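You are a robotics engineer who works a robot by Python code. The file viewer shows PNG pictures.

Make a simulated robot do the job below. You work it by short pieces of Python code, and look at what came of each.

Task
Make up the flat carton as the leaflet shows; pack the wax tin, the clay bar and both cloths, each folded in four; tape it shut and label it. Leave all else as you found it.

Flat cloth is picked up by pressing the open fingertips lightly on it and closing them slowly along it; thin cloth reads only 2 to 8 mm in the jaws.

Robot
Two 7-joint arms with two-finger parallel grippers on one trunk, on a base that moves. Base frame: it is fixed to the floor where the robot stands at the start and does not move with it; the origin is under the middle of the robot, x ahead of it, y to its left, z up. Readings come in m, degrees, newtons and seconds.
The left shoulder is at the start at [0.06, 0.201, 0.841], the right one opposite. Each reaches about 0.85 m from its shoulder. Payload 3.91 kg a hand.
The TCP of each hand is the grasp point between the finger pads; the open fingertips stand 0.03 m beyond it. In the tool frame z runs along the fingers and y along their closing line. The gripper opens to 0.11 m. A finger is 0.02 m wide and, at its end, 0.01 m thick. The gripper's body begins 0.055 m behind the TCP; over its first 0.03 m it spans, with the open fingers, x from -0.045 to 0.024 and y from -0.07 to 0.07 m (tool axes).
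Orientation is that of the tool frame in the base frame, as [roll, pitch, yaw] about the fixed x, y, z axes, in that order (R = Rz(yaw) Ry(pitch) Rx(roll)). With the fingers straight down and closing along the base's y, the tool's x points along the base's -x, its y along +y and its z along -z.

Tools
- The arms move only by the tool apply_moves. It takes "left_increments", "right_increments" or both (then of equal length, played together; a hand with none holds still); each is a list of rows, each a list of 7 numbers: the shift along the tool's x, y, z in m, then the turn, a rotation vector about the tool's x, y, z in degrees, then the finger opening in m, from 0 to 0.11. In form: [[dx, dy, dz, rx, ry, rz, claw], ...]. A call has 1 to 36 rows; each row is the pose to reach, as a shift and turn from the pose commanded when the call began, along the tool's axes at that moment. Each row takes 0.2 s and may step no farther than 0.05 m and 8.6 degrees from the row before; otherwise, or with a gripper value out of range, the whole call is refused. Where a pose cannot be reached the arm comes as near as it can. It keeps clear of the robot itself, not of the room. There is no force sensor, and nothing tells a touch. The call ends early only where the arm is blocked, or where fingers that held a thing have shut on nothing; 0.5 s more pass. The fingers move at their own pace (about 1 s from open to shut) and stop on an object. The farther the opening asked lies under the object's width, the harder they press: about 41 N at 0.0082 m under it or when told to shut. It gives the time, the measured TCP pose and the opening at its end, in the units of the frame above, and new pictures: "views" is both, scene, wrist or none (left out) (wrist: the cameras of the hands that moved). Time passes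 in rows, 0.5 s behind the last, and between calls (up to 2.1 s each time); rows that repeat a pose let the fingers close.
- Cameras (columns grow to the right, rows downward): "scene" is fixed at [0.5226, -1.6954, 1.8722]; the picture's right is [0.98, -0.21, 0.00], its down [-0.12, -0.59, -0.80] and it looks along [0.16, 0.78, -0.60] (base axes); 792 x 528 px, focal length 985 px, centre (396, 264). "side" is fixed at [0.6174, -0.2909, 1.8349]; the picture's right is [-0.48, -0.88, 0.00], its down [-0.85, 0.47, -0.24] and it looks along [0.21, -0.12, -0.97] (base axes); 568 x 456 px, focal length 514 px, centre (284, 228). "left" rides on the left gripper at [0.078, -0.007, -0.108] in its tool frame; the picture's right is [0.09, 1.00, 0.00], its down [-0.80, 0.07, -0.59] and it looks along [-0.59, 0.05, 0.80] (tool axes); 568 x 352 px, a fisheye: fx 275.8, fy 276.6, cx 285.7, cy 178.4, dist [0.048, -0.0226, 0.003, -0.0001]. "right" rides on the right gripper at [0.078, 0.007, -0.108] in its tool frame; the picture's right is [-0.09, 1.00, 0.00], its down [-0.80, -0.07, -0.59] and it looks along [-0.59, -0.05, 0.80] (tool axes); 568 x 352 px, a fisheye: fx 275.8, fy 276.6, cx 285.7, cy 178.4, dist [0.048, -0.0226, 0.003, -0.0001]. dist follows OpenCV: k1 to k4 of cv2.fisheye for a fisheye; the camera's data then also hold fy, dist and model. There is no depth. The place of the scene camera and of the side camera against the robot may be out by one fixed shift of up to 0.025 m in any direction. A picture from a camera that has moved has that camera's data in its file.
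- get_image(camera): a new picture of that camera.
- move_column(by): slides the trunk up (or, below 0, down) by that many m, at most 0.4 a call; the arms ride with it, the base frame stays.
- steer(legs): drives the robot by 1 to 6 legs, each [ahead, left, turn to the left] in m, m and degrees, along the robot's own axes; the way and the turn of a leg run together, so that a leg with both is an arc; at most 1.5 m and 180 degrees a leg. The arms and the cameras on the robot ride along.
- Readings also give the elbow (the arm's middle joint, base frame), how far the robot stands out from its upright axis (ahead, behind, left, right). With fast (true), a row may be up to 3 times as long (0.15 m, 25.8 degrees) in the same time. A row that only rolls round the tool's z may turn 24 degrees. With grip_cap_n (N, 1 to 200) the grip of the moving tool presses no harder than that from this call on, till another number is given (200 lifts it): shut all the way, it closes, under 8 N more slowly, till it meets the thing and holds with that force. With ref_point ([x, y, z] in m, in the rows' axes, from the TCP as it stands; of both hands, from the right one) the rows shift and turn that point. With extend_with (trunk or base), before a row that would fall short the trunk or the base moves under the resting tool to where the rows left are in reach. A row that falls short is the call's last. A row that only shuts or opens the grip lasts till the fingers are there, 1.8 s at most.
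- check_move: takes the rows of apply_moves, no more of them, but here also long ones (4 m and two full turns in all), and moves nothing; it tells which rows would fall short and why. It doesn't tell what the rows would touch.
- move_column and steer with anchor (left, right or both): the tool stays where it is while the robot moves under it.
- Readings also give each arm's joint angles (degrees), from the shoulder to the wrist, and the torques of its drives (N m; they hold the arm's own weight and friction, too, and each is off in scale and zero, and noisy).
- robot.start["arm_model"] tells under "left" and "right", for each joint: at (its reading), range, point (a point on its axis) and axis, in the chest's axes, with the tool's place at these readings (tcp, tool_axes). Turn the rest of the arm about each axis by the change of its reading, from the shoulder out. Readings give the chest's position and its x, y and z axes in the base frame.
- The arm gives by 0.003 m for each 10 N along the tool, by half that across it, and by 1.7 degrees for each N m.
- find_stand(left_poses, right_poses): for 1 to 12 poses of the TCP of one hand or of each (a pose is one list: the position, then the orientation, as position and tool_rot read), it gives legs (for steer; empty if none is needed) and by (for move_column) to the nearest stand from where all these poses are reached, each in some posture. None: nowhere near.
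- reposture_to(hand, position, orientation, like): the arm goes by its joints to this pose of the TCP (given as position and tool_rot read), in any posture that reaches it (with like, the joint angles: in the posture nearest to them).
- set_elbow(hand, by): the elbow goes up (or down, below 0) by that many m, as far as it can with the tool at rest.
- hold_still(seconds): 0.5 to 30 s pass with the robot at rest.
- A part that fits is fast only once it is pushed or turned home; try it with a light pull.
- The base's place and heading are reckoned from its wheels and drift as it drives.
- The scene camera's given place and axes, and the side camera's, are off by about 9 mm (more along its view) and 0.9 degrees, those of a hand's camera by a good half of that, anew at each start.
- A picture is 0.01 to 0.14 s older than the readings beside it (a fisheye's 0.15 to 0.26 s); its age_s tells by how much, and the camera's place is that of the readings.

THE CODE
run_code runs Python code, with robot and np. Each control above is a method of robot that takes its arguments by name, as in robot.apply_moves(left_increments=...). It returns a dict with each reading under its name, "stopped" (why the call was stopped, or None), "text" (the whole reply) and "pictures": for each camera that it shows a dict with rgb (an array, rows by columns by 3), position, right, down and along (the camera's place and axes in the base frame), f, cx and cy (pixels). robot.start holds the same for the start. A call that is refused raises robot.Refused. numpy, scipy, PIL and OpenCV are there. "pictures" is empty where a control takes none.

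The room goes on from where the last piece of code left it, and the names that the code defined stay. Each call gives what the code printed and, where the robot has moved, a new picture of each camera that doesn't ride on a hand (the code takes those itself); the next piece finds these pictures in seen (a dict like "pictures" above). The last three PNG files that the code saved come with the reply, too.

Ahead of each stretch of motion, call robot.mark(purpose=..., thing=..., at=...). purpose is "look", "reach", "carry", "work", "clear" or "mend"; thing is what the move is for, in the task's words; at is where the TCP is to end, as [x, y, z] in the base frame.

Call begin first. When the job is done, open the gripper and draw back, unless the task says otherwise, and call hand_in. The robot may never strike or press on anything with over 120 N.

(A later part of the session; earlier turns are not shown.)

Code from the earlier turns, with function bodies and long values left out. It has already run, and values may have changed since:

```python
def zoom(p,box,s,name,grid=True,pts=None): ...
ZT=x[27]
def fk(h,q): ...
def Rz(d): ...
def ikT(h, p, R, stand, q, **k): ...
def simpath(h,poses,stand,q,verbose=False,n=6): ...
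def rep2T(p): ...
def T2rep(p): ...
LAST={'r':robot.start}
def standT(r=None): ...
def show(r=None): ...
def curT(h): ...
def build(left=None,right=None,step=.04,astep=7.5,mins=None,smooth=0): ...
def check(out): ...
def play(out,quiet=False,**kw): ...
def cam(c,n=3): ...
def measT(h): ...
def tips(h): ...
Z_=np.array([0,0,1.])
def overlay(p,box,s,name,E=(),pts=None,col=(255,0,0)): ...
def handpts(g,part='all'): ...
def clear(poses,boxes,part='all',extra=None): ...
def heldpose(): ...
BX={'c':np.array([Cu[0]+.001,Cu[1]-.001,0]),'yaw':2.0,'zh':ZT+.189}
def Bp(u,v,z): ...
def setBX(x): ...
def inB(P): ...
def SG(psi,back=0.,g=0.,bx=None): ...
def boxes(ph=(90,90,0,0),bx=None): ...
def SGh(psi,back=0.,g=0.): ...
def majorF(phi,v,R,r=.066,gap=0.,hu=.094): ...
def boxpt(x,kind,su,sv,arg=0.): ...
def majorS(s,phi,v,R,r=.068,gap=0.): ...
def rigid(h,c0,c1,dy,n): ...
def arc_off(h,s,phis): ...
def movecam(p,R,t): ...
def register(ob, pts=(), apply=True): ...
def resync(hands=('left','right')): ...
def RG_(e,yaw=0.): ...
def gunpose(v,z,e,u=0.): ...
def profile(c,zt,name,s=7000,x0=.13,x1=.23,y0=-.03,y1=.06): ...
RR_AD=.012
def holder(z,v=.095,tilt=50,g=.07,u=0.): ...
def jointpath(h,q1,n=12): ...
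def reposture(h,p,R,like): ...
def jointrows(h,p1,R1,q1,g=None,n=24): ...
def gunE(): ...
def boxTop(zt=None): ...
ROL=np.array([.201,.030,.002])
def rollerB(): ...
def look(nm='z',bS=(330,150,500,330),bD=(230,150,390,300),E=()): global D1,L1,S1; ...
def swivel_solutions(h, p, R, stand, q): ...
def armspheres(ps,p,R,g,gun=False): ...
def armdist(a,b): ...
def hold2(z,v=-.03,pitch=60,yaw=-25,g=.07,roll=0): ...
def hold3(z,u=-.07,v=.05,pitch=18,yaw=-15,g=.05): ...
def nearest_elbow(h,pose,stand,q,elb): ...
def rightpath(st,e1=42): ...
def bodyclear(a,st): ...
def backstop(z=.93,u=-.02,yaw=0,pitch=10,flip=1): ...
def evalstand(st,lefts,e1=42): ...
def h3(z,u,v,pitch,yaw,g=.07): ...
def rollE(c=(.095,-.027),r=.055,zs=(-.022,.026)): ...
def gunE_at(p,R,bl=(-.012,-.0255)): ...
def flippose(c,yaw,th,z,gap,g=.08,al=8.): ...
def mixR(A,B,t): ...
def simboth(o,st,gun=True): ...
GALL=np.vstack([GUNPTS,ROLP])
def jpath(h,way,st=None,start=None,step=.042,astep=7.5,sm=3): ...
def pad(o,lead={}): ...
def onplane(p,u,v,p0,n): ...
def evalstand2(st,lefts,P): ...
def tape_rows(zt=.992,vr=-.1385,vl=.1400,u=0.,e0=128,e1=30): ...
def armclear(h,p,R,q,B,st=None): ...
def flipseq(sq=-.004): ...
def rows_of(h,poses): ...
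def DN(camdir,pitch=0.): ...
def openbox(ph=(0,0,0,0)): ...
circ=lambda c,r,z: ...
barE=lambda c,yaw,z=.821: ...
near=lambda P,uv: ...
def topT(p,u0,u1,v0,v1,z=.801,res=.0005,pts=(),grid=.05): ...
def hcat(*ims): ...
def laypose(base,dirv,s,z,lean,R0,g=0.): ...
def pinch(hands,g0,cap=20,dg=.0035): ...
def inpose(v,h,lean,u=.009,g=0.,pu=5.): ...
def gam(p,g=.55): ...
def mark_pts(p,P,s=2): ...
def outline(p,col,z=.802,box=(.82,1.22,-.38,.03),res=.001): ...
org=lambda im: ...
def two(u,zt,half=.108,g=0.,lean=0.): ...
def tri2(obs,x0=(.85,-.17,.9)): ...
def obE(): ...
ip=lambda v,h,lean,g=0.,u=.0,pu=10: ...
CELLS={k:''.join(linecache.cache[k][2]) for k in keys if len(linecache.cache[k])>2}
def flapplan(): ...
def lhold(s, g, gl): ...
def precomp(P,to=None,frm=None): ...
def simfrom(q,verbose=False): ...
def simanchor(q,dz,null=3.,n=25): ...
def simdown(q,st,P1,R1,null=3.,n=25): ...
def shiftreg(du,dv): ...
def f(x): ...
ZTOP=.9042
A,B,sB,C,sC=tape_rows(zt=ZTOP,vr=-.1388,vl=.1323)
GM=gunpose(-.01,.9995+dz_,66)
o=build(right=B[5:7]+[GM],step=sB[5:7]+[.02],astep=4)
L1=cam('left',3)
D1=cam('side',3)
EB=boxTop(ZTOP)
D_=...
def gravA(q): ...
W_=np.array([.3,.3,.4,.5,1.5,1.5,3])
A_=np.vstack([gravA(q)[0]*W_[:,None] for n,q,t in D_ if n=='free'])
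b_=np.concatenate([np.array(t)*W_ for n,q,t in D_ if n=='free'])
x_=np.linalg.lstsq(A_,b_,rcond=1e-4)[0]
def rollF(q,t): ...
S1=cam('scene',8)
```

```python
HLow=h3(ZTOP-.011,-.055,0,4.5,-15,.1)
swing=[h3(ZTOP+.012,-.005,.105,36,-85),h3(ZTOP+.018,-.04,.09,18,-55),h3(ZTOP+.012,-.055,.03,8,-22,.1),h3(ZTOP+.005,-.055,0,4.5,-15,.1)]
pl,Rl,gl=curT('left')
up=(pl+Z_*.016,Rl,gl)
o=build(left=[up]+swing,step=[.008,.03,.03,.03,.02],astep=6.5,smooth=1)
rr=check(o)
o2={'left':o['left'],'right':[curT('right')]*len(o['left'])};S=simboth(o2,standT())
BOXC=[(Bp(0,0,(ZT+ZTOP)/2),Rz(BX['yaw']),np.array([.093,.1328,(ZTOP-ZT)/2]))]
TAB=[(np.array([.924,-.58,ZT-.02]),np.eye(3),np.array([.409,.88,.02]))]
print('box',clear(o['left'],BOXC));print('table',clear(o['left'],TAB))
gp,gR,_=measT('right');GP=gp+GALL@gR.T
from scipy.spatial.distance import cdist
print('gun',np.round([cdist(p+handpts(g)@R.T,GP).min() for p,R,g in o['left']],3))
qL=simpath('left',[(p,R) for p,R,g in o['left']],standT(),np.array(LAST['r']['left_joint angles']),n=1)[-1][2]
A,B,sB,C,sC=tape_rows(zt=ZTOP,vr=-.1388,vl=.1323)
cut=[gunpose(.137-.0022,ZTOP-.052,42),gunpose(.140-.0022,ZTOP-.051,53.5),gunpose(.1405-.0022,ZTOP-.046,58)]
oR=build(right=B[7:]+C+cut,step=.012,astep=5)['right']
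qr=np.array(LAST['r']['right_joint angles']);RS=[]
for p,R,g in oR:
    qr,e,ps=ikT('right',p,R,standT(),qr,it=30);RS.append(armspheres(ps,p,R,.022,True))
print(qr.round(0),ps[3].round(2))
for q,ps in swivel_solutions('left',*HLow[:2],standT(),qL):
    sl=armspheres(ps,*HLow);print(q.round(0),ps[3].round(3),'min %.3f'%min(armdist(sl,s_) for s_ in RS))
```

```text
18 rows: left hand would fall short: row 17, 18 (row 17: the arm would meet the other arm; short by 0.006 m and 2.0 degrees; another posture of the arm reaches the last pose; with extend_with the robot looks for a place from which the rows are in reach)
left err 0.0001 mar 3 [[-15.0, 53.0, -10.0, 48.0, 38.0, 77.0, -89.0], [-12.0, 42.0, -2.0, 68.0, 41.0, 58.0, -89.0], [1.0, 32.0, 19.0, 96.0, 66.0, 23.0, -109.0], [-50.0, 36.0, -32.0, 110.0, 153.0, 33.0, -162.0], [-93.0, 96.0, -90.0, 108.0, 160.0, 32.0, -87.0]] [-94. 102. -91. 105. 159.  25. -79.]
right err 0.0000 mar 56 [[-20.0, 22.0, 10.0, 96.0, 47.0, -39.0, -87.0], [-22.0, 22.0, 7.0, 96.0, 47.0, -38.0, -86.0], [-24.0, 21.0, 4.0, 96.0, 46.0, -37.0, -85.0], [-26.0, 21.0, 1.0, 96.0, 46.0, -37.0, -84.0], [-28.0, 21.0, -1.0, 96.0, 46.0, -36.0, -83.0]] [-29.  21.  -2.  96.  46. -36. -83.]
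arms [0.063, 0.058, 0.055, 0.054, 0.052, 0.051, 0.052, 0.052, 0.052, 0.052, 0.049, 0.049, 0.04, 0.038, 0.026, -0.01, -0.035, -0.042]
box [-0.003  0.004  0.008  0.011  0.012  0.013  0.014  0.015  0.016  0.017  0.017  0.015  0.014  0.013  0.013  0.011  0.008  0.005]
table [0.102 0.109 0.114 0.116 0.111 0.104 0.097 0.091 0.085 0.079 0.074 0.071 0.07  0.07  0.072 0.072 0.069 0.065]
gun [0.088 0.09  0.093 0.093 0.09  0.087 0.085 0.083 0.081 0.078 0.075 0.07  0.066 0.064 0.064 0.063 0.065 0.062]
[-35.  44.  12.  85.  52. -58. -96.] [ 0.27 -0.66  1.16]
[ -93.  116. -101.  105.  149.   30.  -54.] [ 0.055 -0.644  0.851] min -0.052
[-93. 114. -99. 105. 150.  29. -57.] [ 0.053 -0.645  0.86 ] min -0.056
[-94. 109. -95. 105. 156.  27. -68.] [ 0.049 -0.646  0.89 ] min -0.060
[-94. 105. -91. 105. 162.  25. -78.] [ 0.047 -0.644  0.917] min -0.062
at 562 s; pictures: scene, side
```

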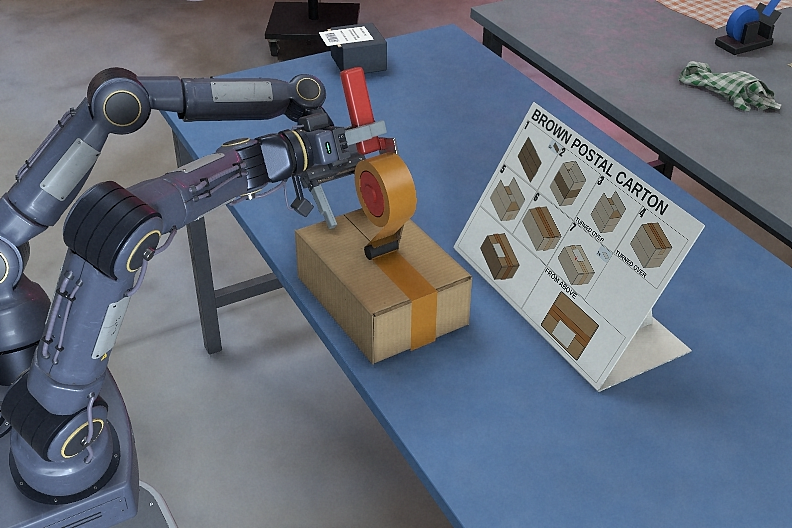

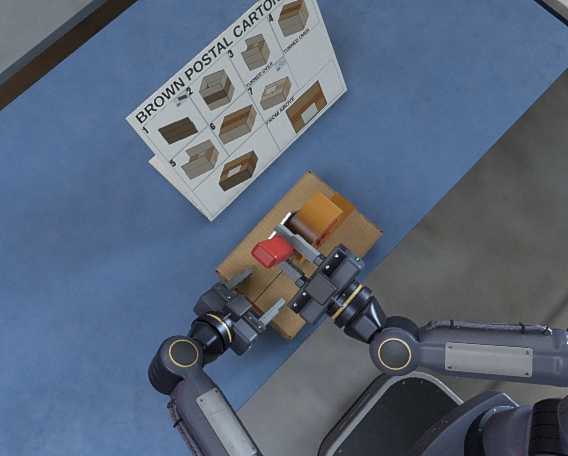

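```python
oL=o['left'];st=standT()
qL0=np.array(LAST['r']['left_joint angles']);qr0=np.array(LAST['r']['right_joint angles'])
sr=armspheres(ikT('right',*curT('right')[:2],st,qr0)[2],*curT('right')[:2],.022,True)
def simswing(q,rows):
    dm=9;em=0;Q=[];tc=9
    for p,R,g in rows:
        q,e,ps=ikT('left',p,R,st,q,it=30);em=max(em,e);dm=min(dm,armdist(armspheres(ps,p,R,g),sr));Q.append(q)
        tc=min(tc,armclear('left',p,R,q,TAB+BOXC))
    return q,ps,em,dm,Q,tc
for q,ps in swivel_solutions('left',*up[:2],st,qL0):
    q1,ps1,em,dm,Q,tc=simswing(q,oL[2:]);sl=armspheres(ps1,*HLow)
    print(q.round(0),ps[3].round(2),'->',q1.round(0),ps1[3].round(2),'err %.3f d %.3f later %.3f tab %.3f'%(em,dm,min(armdist(sl,s_) for s_ in RS),tc))
```

```text
[  8.  86. 120.  47. -85.  95. -48.] [ 0.39 -0.24  0.89] -> [  -0.   74.   66.  105. -162.   84.   97.] [ 0.39 -0.27  0.98] err 0.000 d 0.019 later -0.070 tab 0.069
[ 10.  83. 111.  47. -76.  91. -49.] [ 0.39 -0.23  0.91] -> [  -0.   74.   66.  105. -162.   84.   97.] [ 0.39 -0.27  0.98] err 0.000 d 0.019 later -0.070 tab 0.069
[ 11.  79. 102.  47. -66.  87. -50.] [ 0.38 -0.22  0.92] -> [  -0.   74.   66.  105. -162.   84.   97.] [ 0.39 -0.27  0.98] err 0.000 d 0.019 later -0.070 tab 0.089
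[ 12.  75.  93.  47. -57.  84. -52.] [ 0.38 -0.21  0.94] -> [  -1.   73.   65.  105. -161.   84.   98.] [ 0.38 -0.27  0.98] err 0.000 d 0.019 later -0.070 tab 0.109
[ 11.  72.  84.  47. -48.  80. -54.] [ 0.37 -0.2   0.96] -> [-56.  49. -15. 105.  41. -52. -29.] [ 0.21 -0.43  1.17] err 0.000 d 0.019 later -0.060 tab 0.109
[ 11.  68.  75.  47. -39.  78. -57.] [ 0.37 -0.2   0.98] -> [-50.  48.  -7. 105.  41. -56. -34.] [ 0.23 -0.4   1.17] err 0.000 d 0.019 later -0.066 tab 0.109
[ -34.   81. -107.   47.  126.  112.  -92.] [ 0.34 -0.46  1.  ] -> [-94. 105. -94. 105. 154.  26. -70.] [ 0.05 -0.64  0.91] err 0.000 d -0.054 later -0.062 tab 0.109
[  9.  65.  66.  47. -30.  76. -61.] [ 0.36 -0.2   1.  ] -> [-41.  47.   4. 105.  39. -60. -40.] [ 0.25 -0.38  1.16] err 0.000 d 0.019 later -0.066 tab 0.109
[-35.  77. -98.  47. 117. 109. -94.] [ 0.34 -0.45  1.02] -> [-94. 100. -90. 105. 162.  24. -83.] [ 0.05 -0.64  0.94] err 0.000 d -0.036 later -0.065 tab 0.109
[  8.  62.  57.  47. -21.  74. -64.] [ 0.35 -0.21  1.02] -> [-31.  49.  17. 105.  37. -65. -47.] [ 0.28 -0.35  1.14] err 0.000 d 0.019 later -0.078 tab 0.109
[-35.  74. -89.  47. 108. 105. -96.] [ 0.33 -0.44  1.04] -> [-94. 100. -90. 105. 161.  24. -82.] [ 0.05 -0.64  0.94] err 0.000 d -0.037 later -0.065 tab 0.109
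[  5.  59.  47.  47. -12.  73. -68.] [ 0.35 -0.22  1.04] -> [-22.  52.  30. 105.  34. -70. -54.] [ 0.31 -0.32  1.12] err 0.000 d 0.019 later -0.079 tab 0.109
[  2.  57.  38.  47.  -3.  72. -71.] [ 0.34 -0.23  1.06] -> [-14.  57.  42. 105.  30. -75. -62.] [ 0.34 -0.3   1.08] err 0.000 d 0.019 later -0.077 tab 0.109
[-35.  70. -80.  47.  98. 101. -97.] [ 0.33 -0.43  1.06] -> [-94. 100. -90. 105. 162.  24. -83.] [ 0.05 -0.64  0.95] err 0.000 d -0.035 later -0.065 tab 0.109
[ -1.  55.  28.  47.   6.  73. -75.] [ 0.34 -0.24  1.07] -> [ -7.  63.  53. 105.  25. -79. -71.] [ 0.36 -0.28  1.04] err 0.000 d 0.019 later -0.078 tab 0.109
[-34.  66. -71.  47.  90.  97. -97.] [ 0.32 -0.42  1.07] -> [-94. 100. -90. 105. 162.  24. -83.] [ 0.05 -0.64  0.95] err 0.000 d -0.035 later -0.065 tab 0.109
[ -4.  54.  18.  47.  15.  73. -79.] [ 0.33 -0.25  1.08] -> [ -2.  71.  63. 105.  20. -83. -80.] [ 0.38 -0.27  0.99] err 0.000 d 0.019 later -0.075 tab 0.109
[-32.  63. -61.  47.  81.  94. -97.] [ 0.32 -0.4   1.08] -> [-94. 100. -90. 105. 162.  24. -83.] [ 0.05 -0.64  0.95] err 0.000 d -0.035 later -0.065 tab 0.109
[ -8.  53.   9.  47.  23.  74. -82.] [ 0.33 -0.27  1.09] -> [  1.  78.  70. 105.  15. -85. -88.] [ 0.39 -0.27  0.95] err 0.000 d 0.019 later -0.063 tab 0.109
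[-30.  60. -51.  47.  72.  90. -96.] [ 0.32 -0.38  1.09] -> [-94. 100. -90. 105. 162.  24. -83.] [ 0.05 -0.64  0.95] err 0.000 d -0.035 later -0.065 tab 0.109
[-12.  53.  -1.  47.  31.  76. -85.] [ 0.32 -0.28  1.1 ] -> [-94. 100. -90. 105. 162.  24. -83.] [ 0.05 -0.64  0.95] err 0.000 d -0.035 later -0.065 tab 0.109
[-27.  58. -41.  47.  64.  86. -95.] [ 0.32 -0.36  1.1 ] -> [-94. 100. -90. 105. 162.  24. -83.] [ 0.05 -0.64  0.95] err 0.000 d -0.035 later -0.065 tab 0.109
[-16.  53. -11.  47.  40.  78. -88.] [ 0.32 -0.3   1.1 ] -> [-94. 100. -90. 105. 162.  24. -83.] [ 0.05 -0.64  0.95] err 0.000 d -0.035 later -0.065 tab 0.109
[-24.  56. -31.  47.  56.  83. -93.] [ 0.32 -0.34  1.1 ] -> [-94. 100. -90. 105. 162.  24. -83.] [ 0.05 -0.64  0.95] err 0.000 d -0.035 later -0.065 tab 0.109
[-20.  54. -21.  47.  48.  80. -91.] [ 0.32 -0.32  1.1 ] -> [-94. 100. -90. 105. 162.  24. -83.] [ 0.05 -0.64  0.95] err 0.000 d -0.035 later -0.065 tab 0.109
at 562 s; pictures: none, as the robot has not moved
```

```python
for q,ps in swivel_solutions('left',*HLow[:2],st,np.array([-2,71,63,105,20,-83,-80.])):
    sl=armspheres(ps,*HLow);ds=[armdist(sl,s_) for s_ in RS];print(q.round(0),ps[3].round(3),'min %.3f at %d/%d'%(min(ds),np.argmin(ds),len(ds)),'tab %.3f'%armclear('left',*HLow[:2],q,TAB+BOXC))
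```

```text
[   5.  116.  101.  105.  -13.  -86. -127.] [ 0.365 -0.324  0.738] min 0.039 at 2/40 tab 0.083
[   6.  109.   94.  105.   -8.  -87. -119.] [ 0.38  -0.304  0.771] min 0.039 at 2/40 tab 0.067
[   6.  101.   88.  105.   -3.  -88. -111.] [ 0.391 -0.287  0.811] min 0.032 at 29/40 tab 0.057
[   6.   94.   81.  105.    3.  -88. -103.] [ 0.397 -0.275  0.854] min 0.002 at 29/40 tab 0.062
[  4.  86.  75. 105.   8. -87. -95.] [ 0.397 -0.268  0.898] min -0.027 at 29/40 tab 0.086
[  2.  79.  68. 105.  13. -86. -87.] [ 0.393 -0.267  0.942] min -0.057 at 29/40 tab 0.115
[ -2.  73.  61. 105.  18. -83. -79.] [ 0.383 -0.272  0.984] min -0.071 at 29/40 tab 0.120
[ -6.  66.  54. 105.  22. -81. -71.] [ 0.369 -0.282  1.024] min -0.081 at 29/40 tab 0.126
[-11.  61.  45. 105.  26. -78. -64.] [ 0.352 -0.296  1.058] min -0.072 at 28/40 tab 0.130
[-17.  57.  37. 105.  30. -74. -58.] [ 0.333 -0.313  1.088] min -0.074 at 28/40 tab 0.130
[-86.  71. -60. 105.  33. -31.  16.] [ 0.094 -0.57   1.098] min -0.057 at 29/40 tab 0.130
[-23.  53.  28. 105.  32. -71. -52.] [ 0.312 -0.332  1.112] min -0.072 at 29/40 tab 0.130
[-82.  66. -53. 105.  37. -35.   7.] [ 0.111 -0.548  1.119] min -0.048 at 29/40 tab 0.130
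[-30.  51.  18. 105.  35. -67. -46.] [ 0.291 -0.353  1.131] min -0.075 at 29/40 tab 0.130
[-78.  62. -46. 105.  39. -39.  -2.] [ 0.131 -0.524  1.137] min -0.042 at 29/40 tab 0.130
[-37.  50.   9. 105.  37. -64. -40.] [ 0.269 -0.374  1.145] min -0.069 at 29/40 tab 0.130
[-72.  57. -38. 105.  40. -43. -10.] [ 0.154 -0.498  1.15 ] min -0.036 at 29/40 tab 0.130
[-45.  49.  -1. 105.  38. -60. -35.] [ 0.246 -0.397  1.155] min -0.063 at 29/40 tab 0.130
[-66.  54. -29. 105.  41. -48. -17.] [ 0.177 -0.472  1.158] min -0.038 at 29/40 tab 0.130
[-52.  50. -11. 105.  40. -56. -29.] [ 0.224 -0.421  1.16 ] min -0.061 at 29/40 tab 0.130
[-59.  52. -20. 105.  40. -52. -23.] [ 0.2   -0.446  1.162] min -0.052 at 29/40 tab 0.130
at 562 s; pictures: none, as the robot has not moved
```

```python
robot.mark(purpose='reach',thing='near top flap of the carton (hold it out of the tape gun\'s way)',at=list(T2rep(HLow[0])))
r=robot.set_elbow(hand='left',by=-.028);LAST['r']=r;show(r)
o=build(left=[up]+swing,step=[.008,.03,.03,.03,.02],astep=6.5,smooth=1)
q1,ps1,em,dm,Q,tc=simswing(np.array(r['left_joint angles']),o['left']);print(q1.round(0),ps1[3].round(2),em,dm,tc)
rr=check(o)
if 'every row' in rr['text'] and q1[5]<0 and dm>.01:
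    r=play(o)
    el=rep2T(np.array(r['left_elbow']));print(el,rollerB())
    S1=cam('scene',3);zoom(S1,(100,40,530,390),2.4,'c.png',grid=False)
```

```text
t 563.1 stopped None stand [ 0.009 -0.512  1.697  0.886]
  left [ 0.6311 -0.506   0.9302] dev [-0.0016  0.001   0.0103] 1.2 g 0.0692 q [ -3  52  20  51  16  71 -80] tq [-2.84, -7.55, -1.94, -0.28, -2.23, 0.24, 0.05]
  right [ 0.629  -0.5752  1.11  ] dev [-0.0012  0.001   0.0025] 0.4 g 0.0218 q [-20  21  10  97  48 -40 -89] tq [-3.44, -10.08, 2.25, -6.95, -0.29, -0.24, 0.04]
[ -2.  71.  62. 105.  20. -83. -80.] [ 0.38 -0.27  0.99] 0.00012816375165871472 0.018804958894274887 0.10874585142045148
18 rows: every row is in reach
t 567.3 stopped None stand [ 0.009 -0.512  1.697  0.886]
  left [ 0.5499 -0.6166  0.9218] dev [-0.0015  0.001   0.0003] 0.3 g 0.1001 q [ -3  68  60 106  22 -83 -77] tq [-5.68, -13.14, 5.25, -2.95, -1.11, -0.45, 0.14]
  right [ 0.6295 -0.5748  1.11  ] dev [-0.0007  0.0014  0.0025] 0.5 g 0.0218 q [-20  21  10  97  48 -40 -89] tq [-2.77, -8.92, 1.9, -6.09, -0.29, -0.23, 0.16]
[ 0.3782 -0.273   1.01  ] [-0.0013 -0.0099  0.9146]
at 567 s; pictures: scene, side, c.png
```

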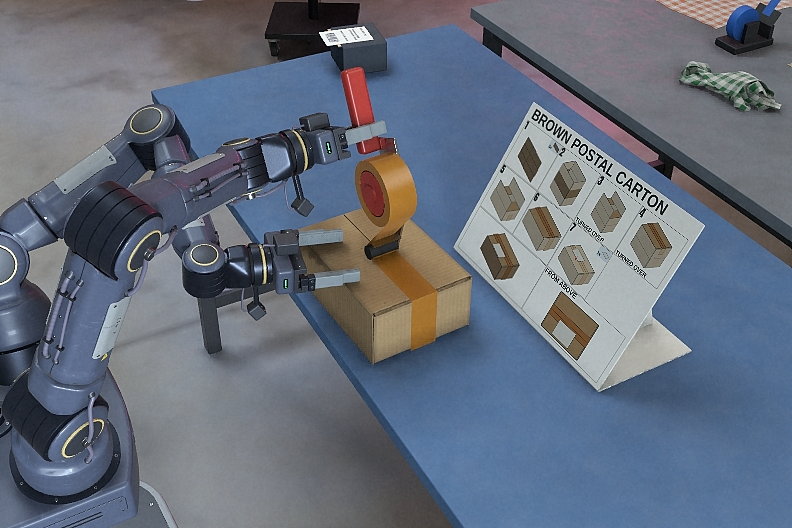

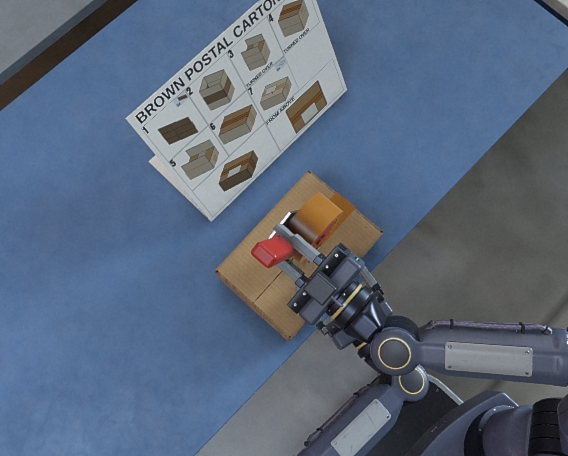

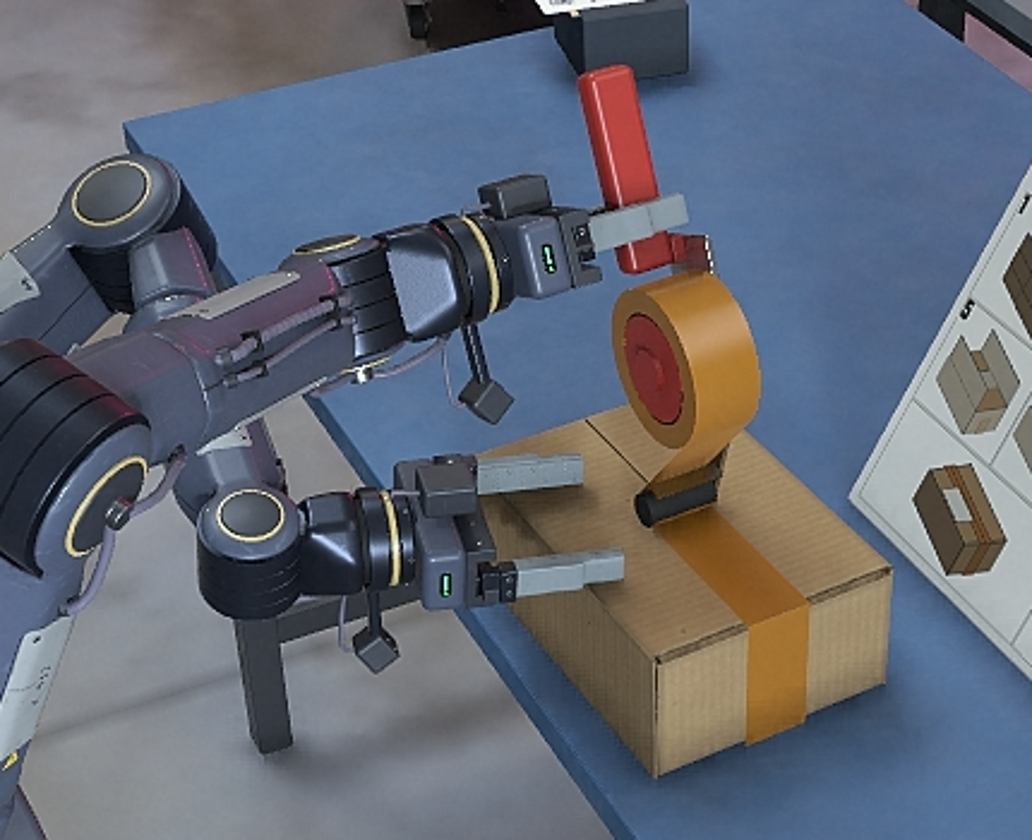

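```python
r=robot.set_elbow(hand='left',by=-.225);LAST['r']=r;show(r);print(rep2T(np.array(r['left_elbow'])))
play(build(left=[HLow],step=.006));print('tips',tips('left')[:,2].min())
C1=C[:-1]+[gunpose(.1323,ZTOP-.015,30)]
rr=check(build(left=[HLow],right=B[7:]+C+cut,step=.02,astep=5));assert 'every row' in rr['text']
robot.mark(purpose='work',thing='tape on the carton top seam',at=list(T2rep(C[-1][0])))
o=build(left=[HLow],right=B[7:]+C1,step=[.02]+sC,astep=5);print(len(o['right']))
r=play(o);print('roller',rollerB().round(4),'N',(-.35-r['right_joint torques'][6])/.1265)
S1=cam('scene',3);D1=cam('side',4);L1=cam('left',2)
zoom(S1,(220,100,500,380),3.6,'c.png',grid=False);overlay(D1,(190,150,400,380),4.5,'b.png',boxTop(ZTOP)+gunE());zoom(L1,(0,0,568,352),2,'a.png',grid=False)
```

```text
t 568.8 stopped None stand [ 0.009 -0.512  1.697  0.886]
  left [ 0.5499 -0.6166  0.9226] dev [-0.0015  0.001   0.0011] 0.1 g 0.1001 q [   5  106   95  106   -5  -90 -119] tq [-5.55, -13.17, 4.57, 1.32, -1.1, 0.56, 0.15]
  right [ 0.6295 -0.5753  1.1101] dev [-0.0007  0.0009  0.0026] 0.4 g 0.0218 q [-18  21  13  97  48 -40 -90] tq [-2.38, -8.3, 2.12, -5.74, -0.29, -0.27, 0.16]
[ 0.3892 -0.3048  0.788 ]
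t 569.8 stopped None stand [ 0.009 -0.512  1.697  0.886]
  left [ 0.549  -0.6159  0.9146] dev [-0.0024  0.0016  0.0091] 1.8 g 0.1001 q [   6  102   89  107   -5  -89 -113] tq [-1.5, -5.01, -1.41, -1.57, 3.0, -1.52, 0.26]
  right [ 0.6291 -0.5751  1.11  ] dev [-0.0012  0.0011  0.0025] 0.4 g 0.0218 q [-18  21  13  97  48 -40 -90] tq [-3.01, -8.63, 1.86, -6.15, -0.04, -0.11, 0.07]
tips 0.9030969273824752
26 rows: every row is in reach
26
t 575.4 stopped None stand [ 0.009 -0.512  1.697  0.885]
  left [ 0.5487 -0.6138  0.9145] dev [-0.0027  0.0037  0.009 ] 1.9 g 0.1001 q [   6  102   89  106   -5  -88 -113] tq [-2.42, -4.88, -0.64, -1.82, 2.71, -1.63, 0.28]
  right [ 0.612  -0.3193  1.0246] dev [-0.0043  0.0103  0.0089] 2.5 g 0.0224 q [ -44   54    8   74   56  -61 -127] tq [7.51, -11.6, -3.27, -1.57, 3.33, -1.87, 1.2]
roller [-0.0007  0.1377  0.9049] N -12.252964426877469
at 575 s; pictures: scene, side, c.png, b.png, a.png
```

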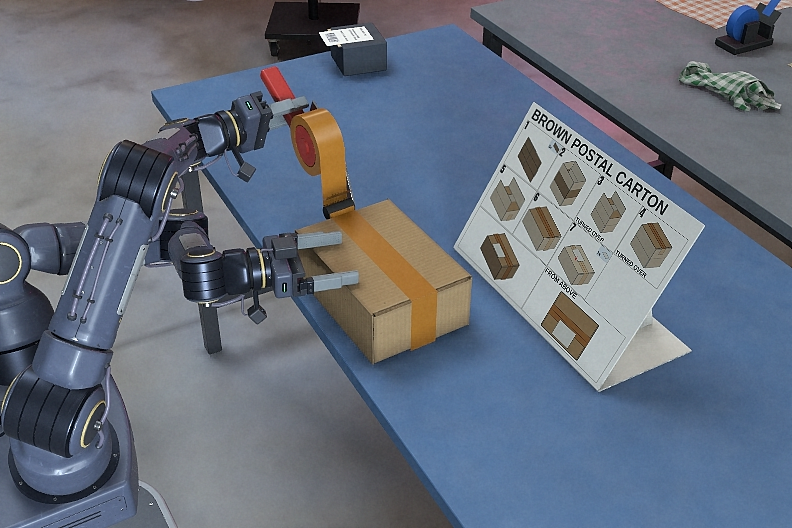

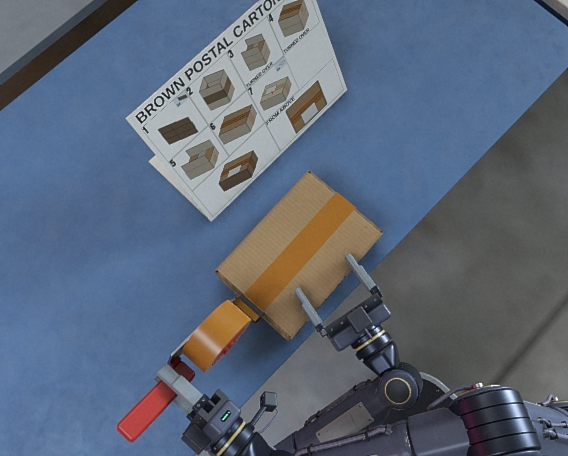

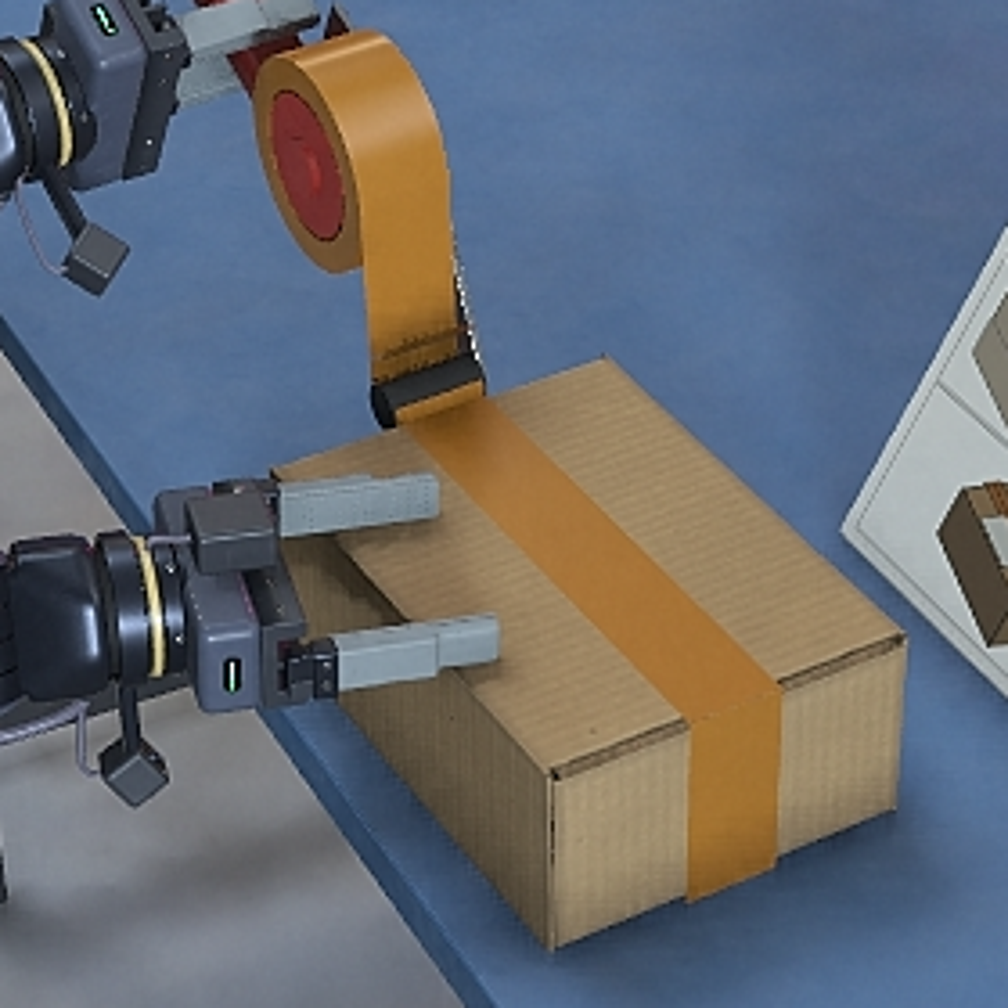

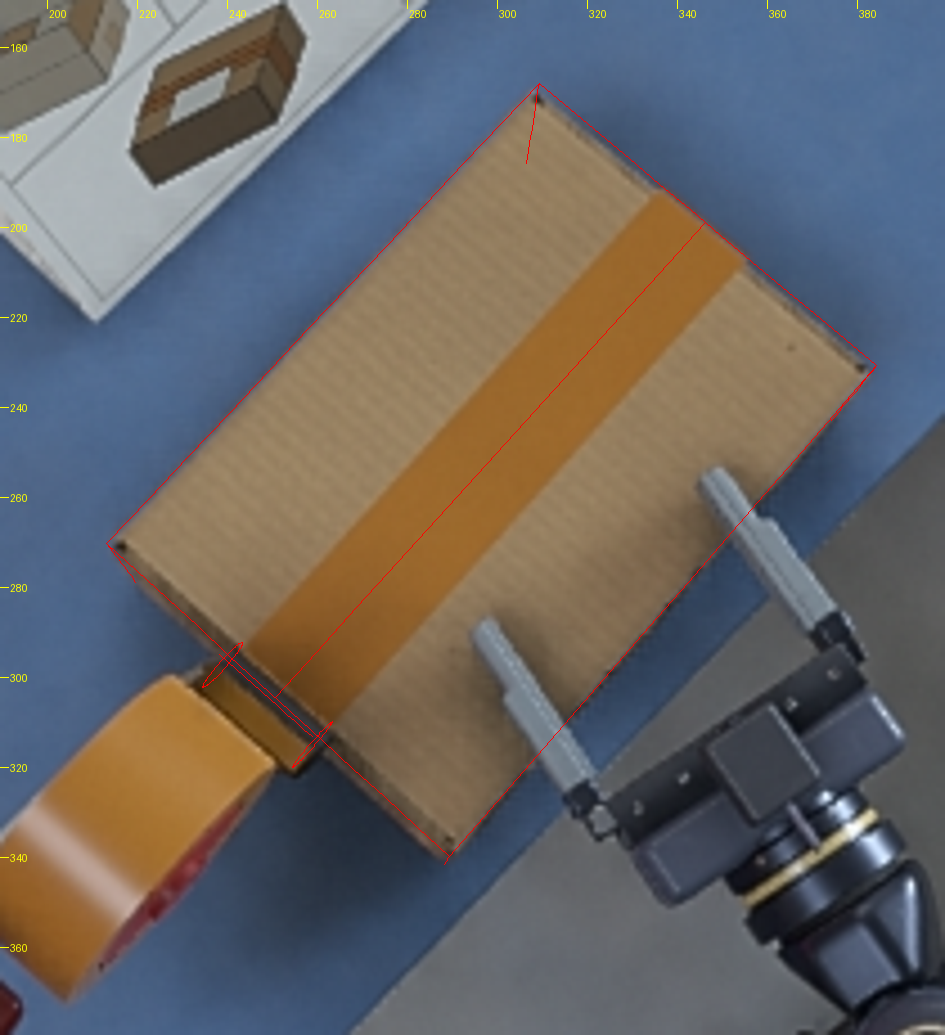

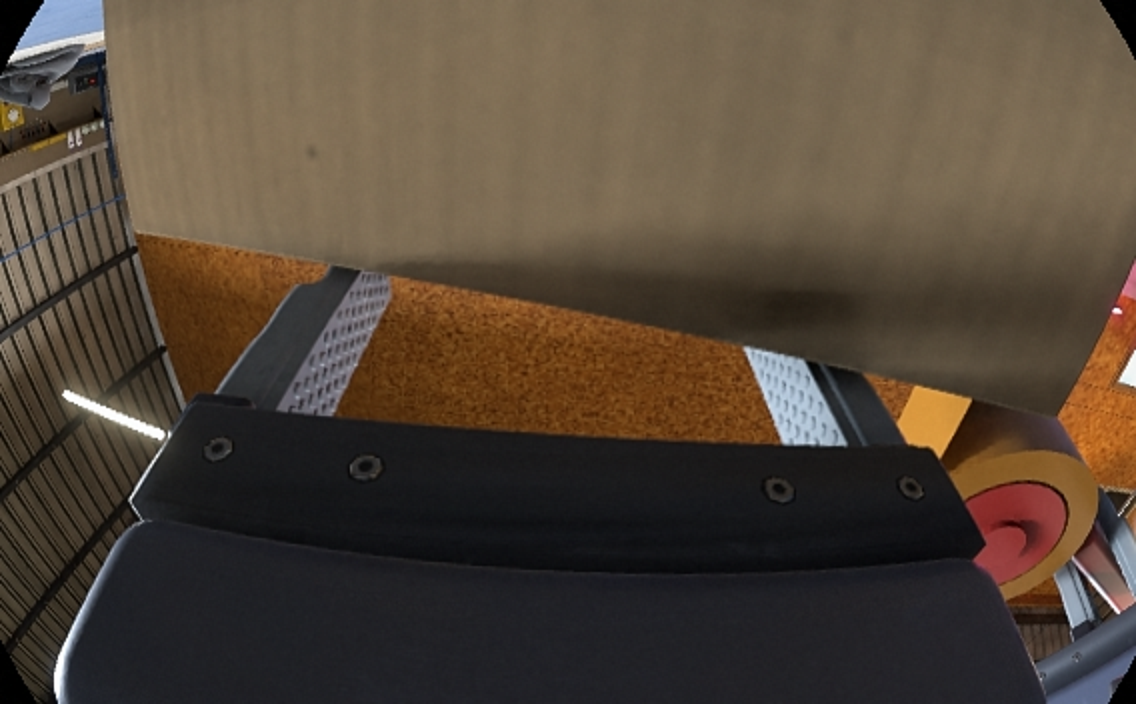

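```python
o=build(left=[HLow],right=[gunpose(.1375,.8985,30),gunpose(.1395,.896,30),gunpose(.138,.889,30)],step=[.005,.003,.004],astep=5)
r=play(o);print('roller',rollerB().round(4),'N',(-.35-r['right_joint torques'][6])/.1265)
S1=cam('scene',3);D1=cam('side',4)
overlay(S1,(270,100,400,250),7,'c.png',gunE());overlay(D1,(190,260,300,370),9,'b.png',gunE())
```

```text
t 577.3 stopped None stand [ 0.009 -0.512  1.697  0.885]
  left [ 0.5494 -0.6151  0.9146] dev [-0.002   0.0025  0.0091] 1.8 g 0.1001 q [   6  102   89  107   -5  -89 -113] tq [-2.41, -4.79, -0.9, -1.47, 2.84, -1.41, 0.22]
  right [ 0.6153 -0.3219  1.0158] dev [-0.0006  0.002   0.0003] 0.3 g 0.0218 q [ -44   55    8   74   56  -61 -125] tq [-4.76, -19.87, 1.34, -8.65, -1.71, -0.8, -0.32]
roller [-0.001   0.1407  0.8885] N -0.23715415019762823
at 577 s; pictures: scene, side, c.png, b.png
```

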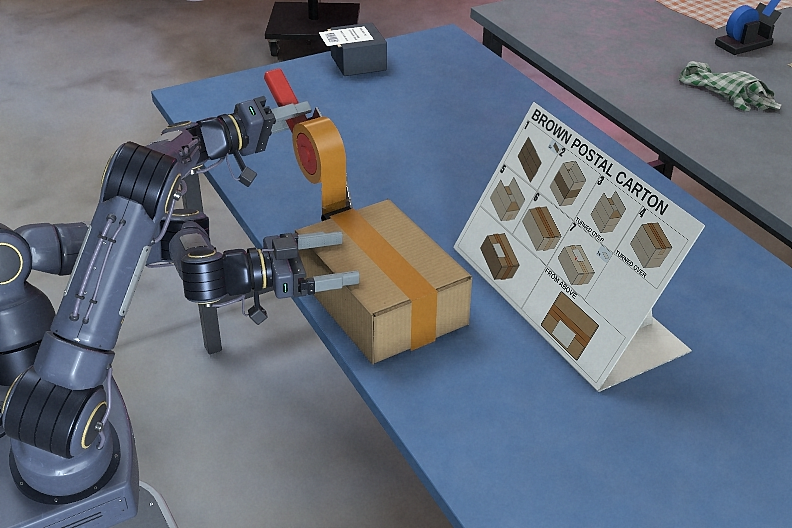

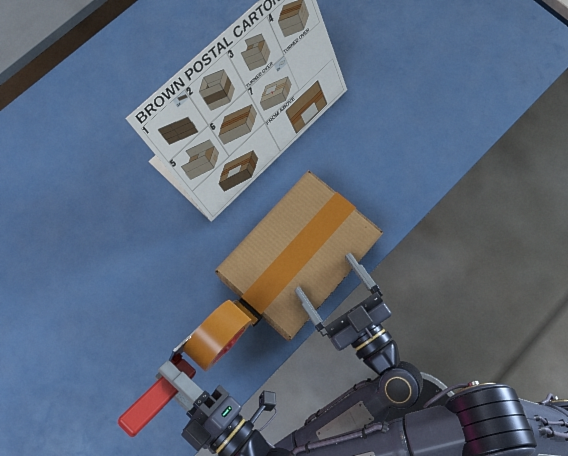

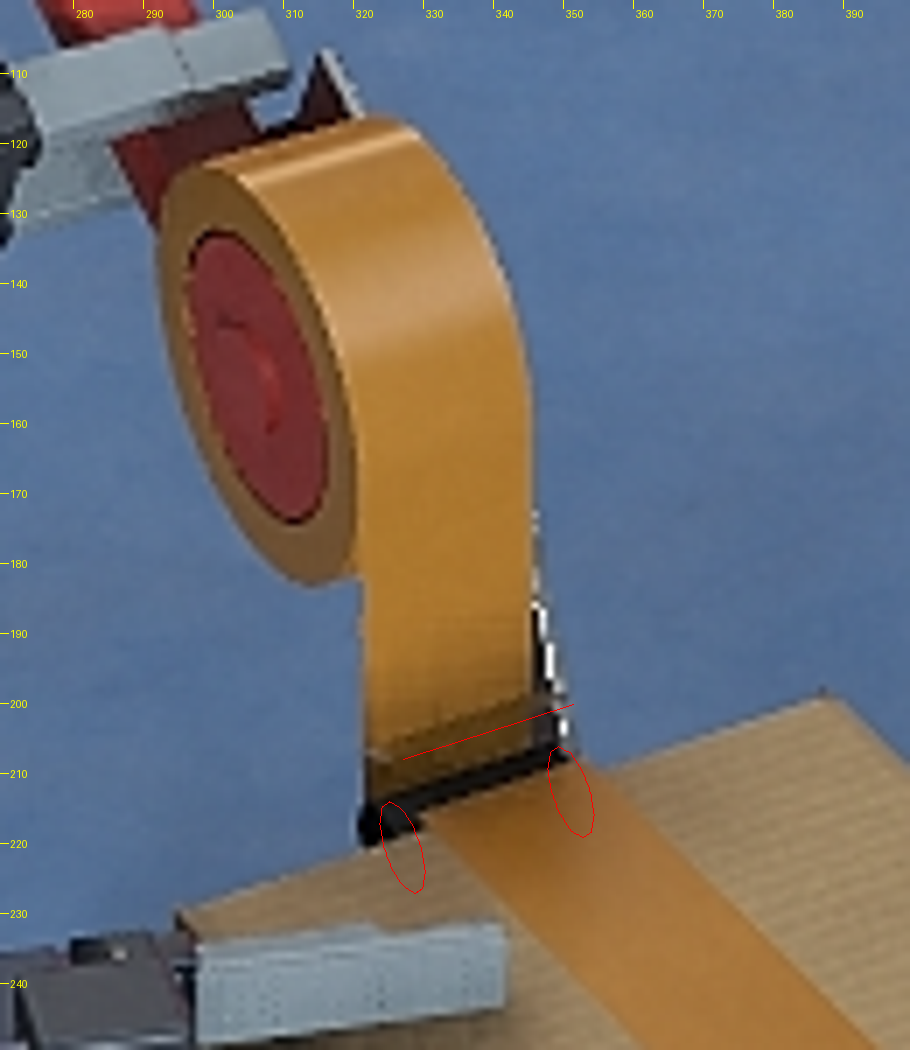

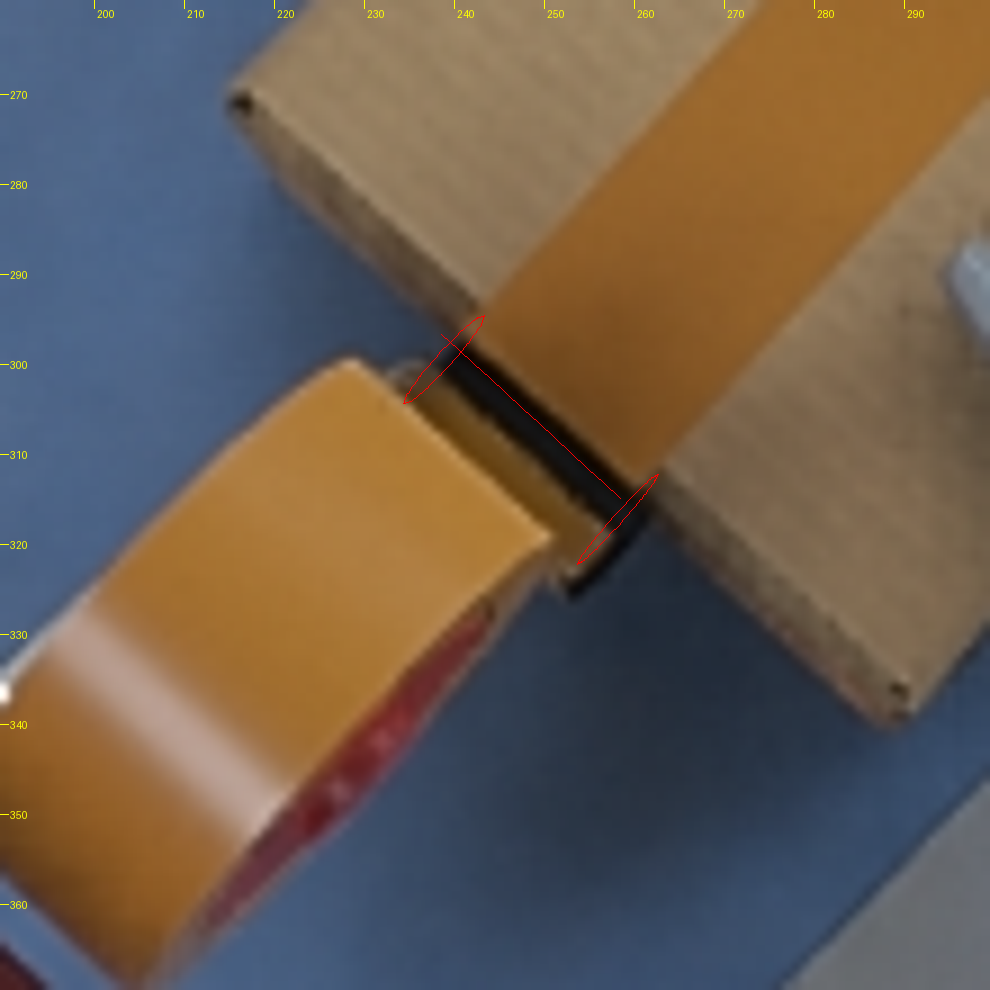

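```python
r=play(build(left=[HLow],right=[gunpose(.1335,.889,30),gunpose(.1335,.8865,30)],step=.003));print(rollerB().round(4))
j7=r['right_joint torques'][6];N=(-.35-j7)/.1265;print('N',N)
D1=cam('side',4);overlay(D1,(190,260,300,370),9,'b.png',gunE())
```

```text
t 578.2 stopped None stand [ 0.009 -0.512  1.697  0.885]
  left [ 0.5493 -0.615   0.9146] dev [-0.0021  0.0026  0.0091] 1.9 g 0.1001 q [   6  102   89  107   -5  -89 -113] tq [-2.0, -4.93, -0.69, -1.62, 2.8, -1.66, 0.23]
  right [ 0.6149 -0.325   1.0144] dev [-0.0013  0.0034  0.0014] 1.1 g 0.0218 q [ -44   55    8   75   56  -61 -123] tq [-2.97, -19.28, 0.17, -8.22, -1.58, -1.47, -0.67]
[-0.0012  0.1394  0.8849]
N 2.529644268774704
at 578 s; pictures: scene, side, b.png
```

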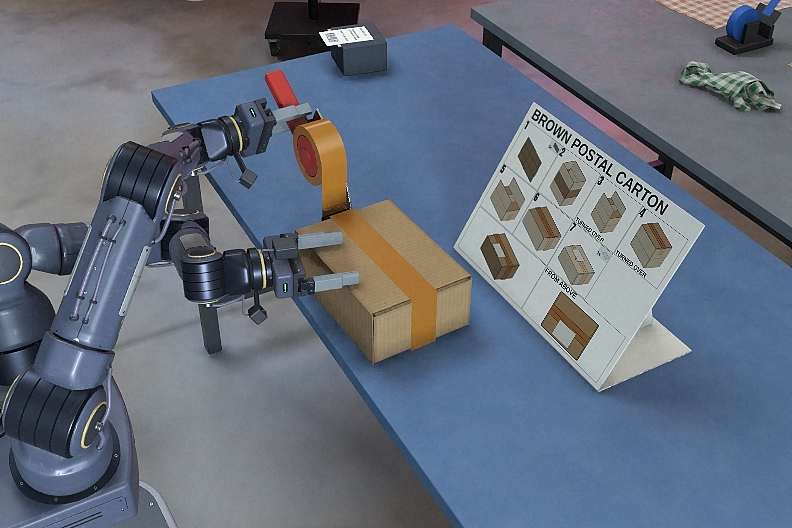

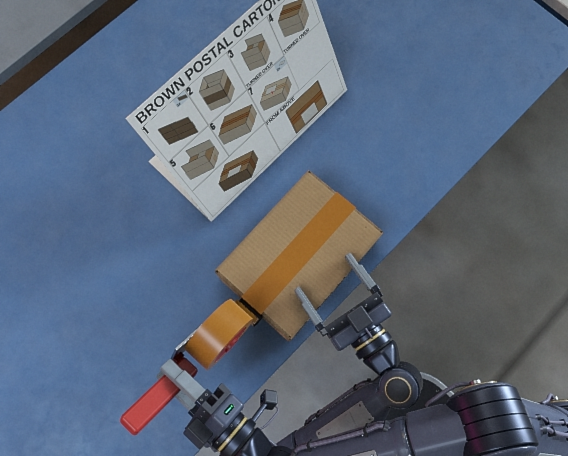

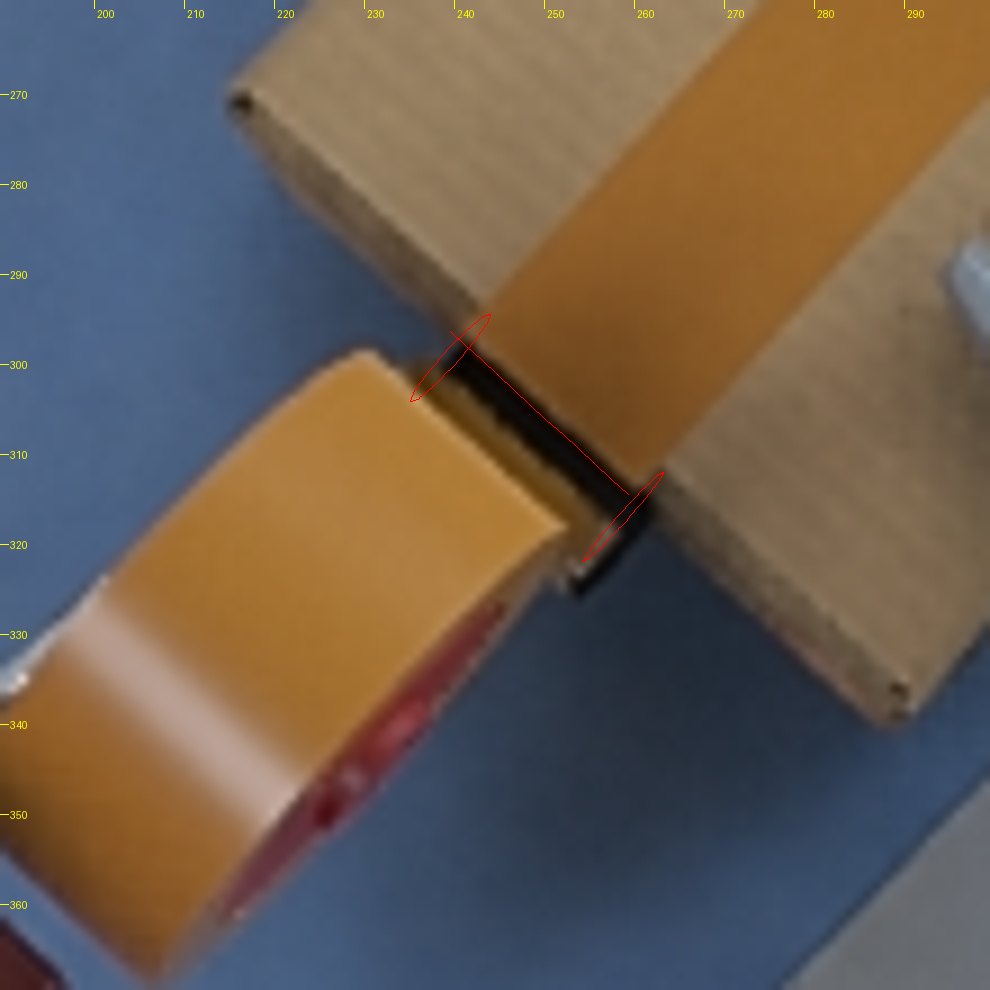

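```python
vv=.1303
r=play(build(left=[HLow],right=[gunpose(vv,.8865,30),gunpose(vv,.881,30),gunpose(vv,ZTOP-.052,30)],step=[.004,.005,.006]));print(rollerB().round(4),'N',(-.35-r['right_joint torques'][6])/.1265)
D1=cam('side',4);overlay(D1,(190,260,300,370),9,'b.png',gunE())
S1=cam('scene',3);zoom(S1,(220,100,500,380),3.6,'c.png',grid=False)
```

```text
t 580.2 stopped None stand [ 0.009 -0.512  1.697  0.886]
  left [ 0.5492 -0.6149  0.9146] dev [-0.0021  0.0027  0.0091] 1.9 g 0.1001 q [   6  102   89  107   -5  -89 -113] tq [-2.06, -4.85, -0.85, -1.79, 2.91, -1.56, 0.24]
  right [ 0.6151 -0.3267  0.9799] dev [-0.0013  0.0049  0.0012] 1.6 g 0.0218 q [ -42   57    9   78   52  -64 -118] tq [-2.14, -20.04, -0.61, -7.71, -1.39, -1.83, -0.95]
[-0.0009  0.1389  0.849 ] N 4.743083003952569
at 580 s; pictures: scene, side, b.png, c.png
```

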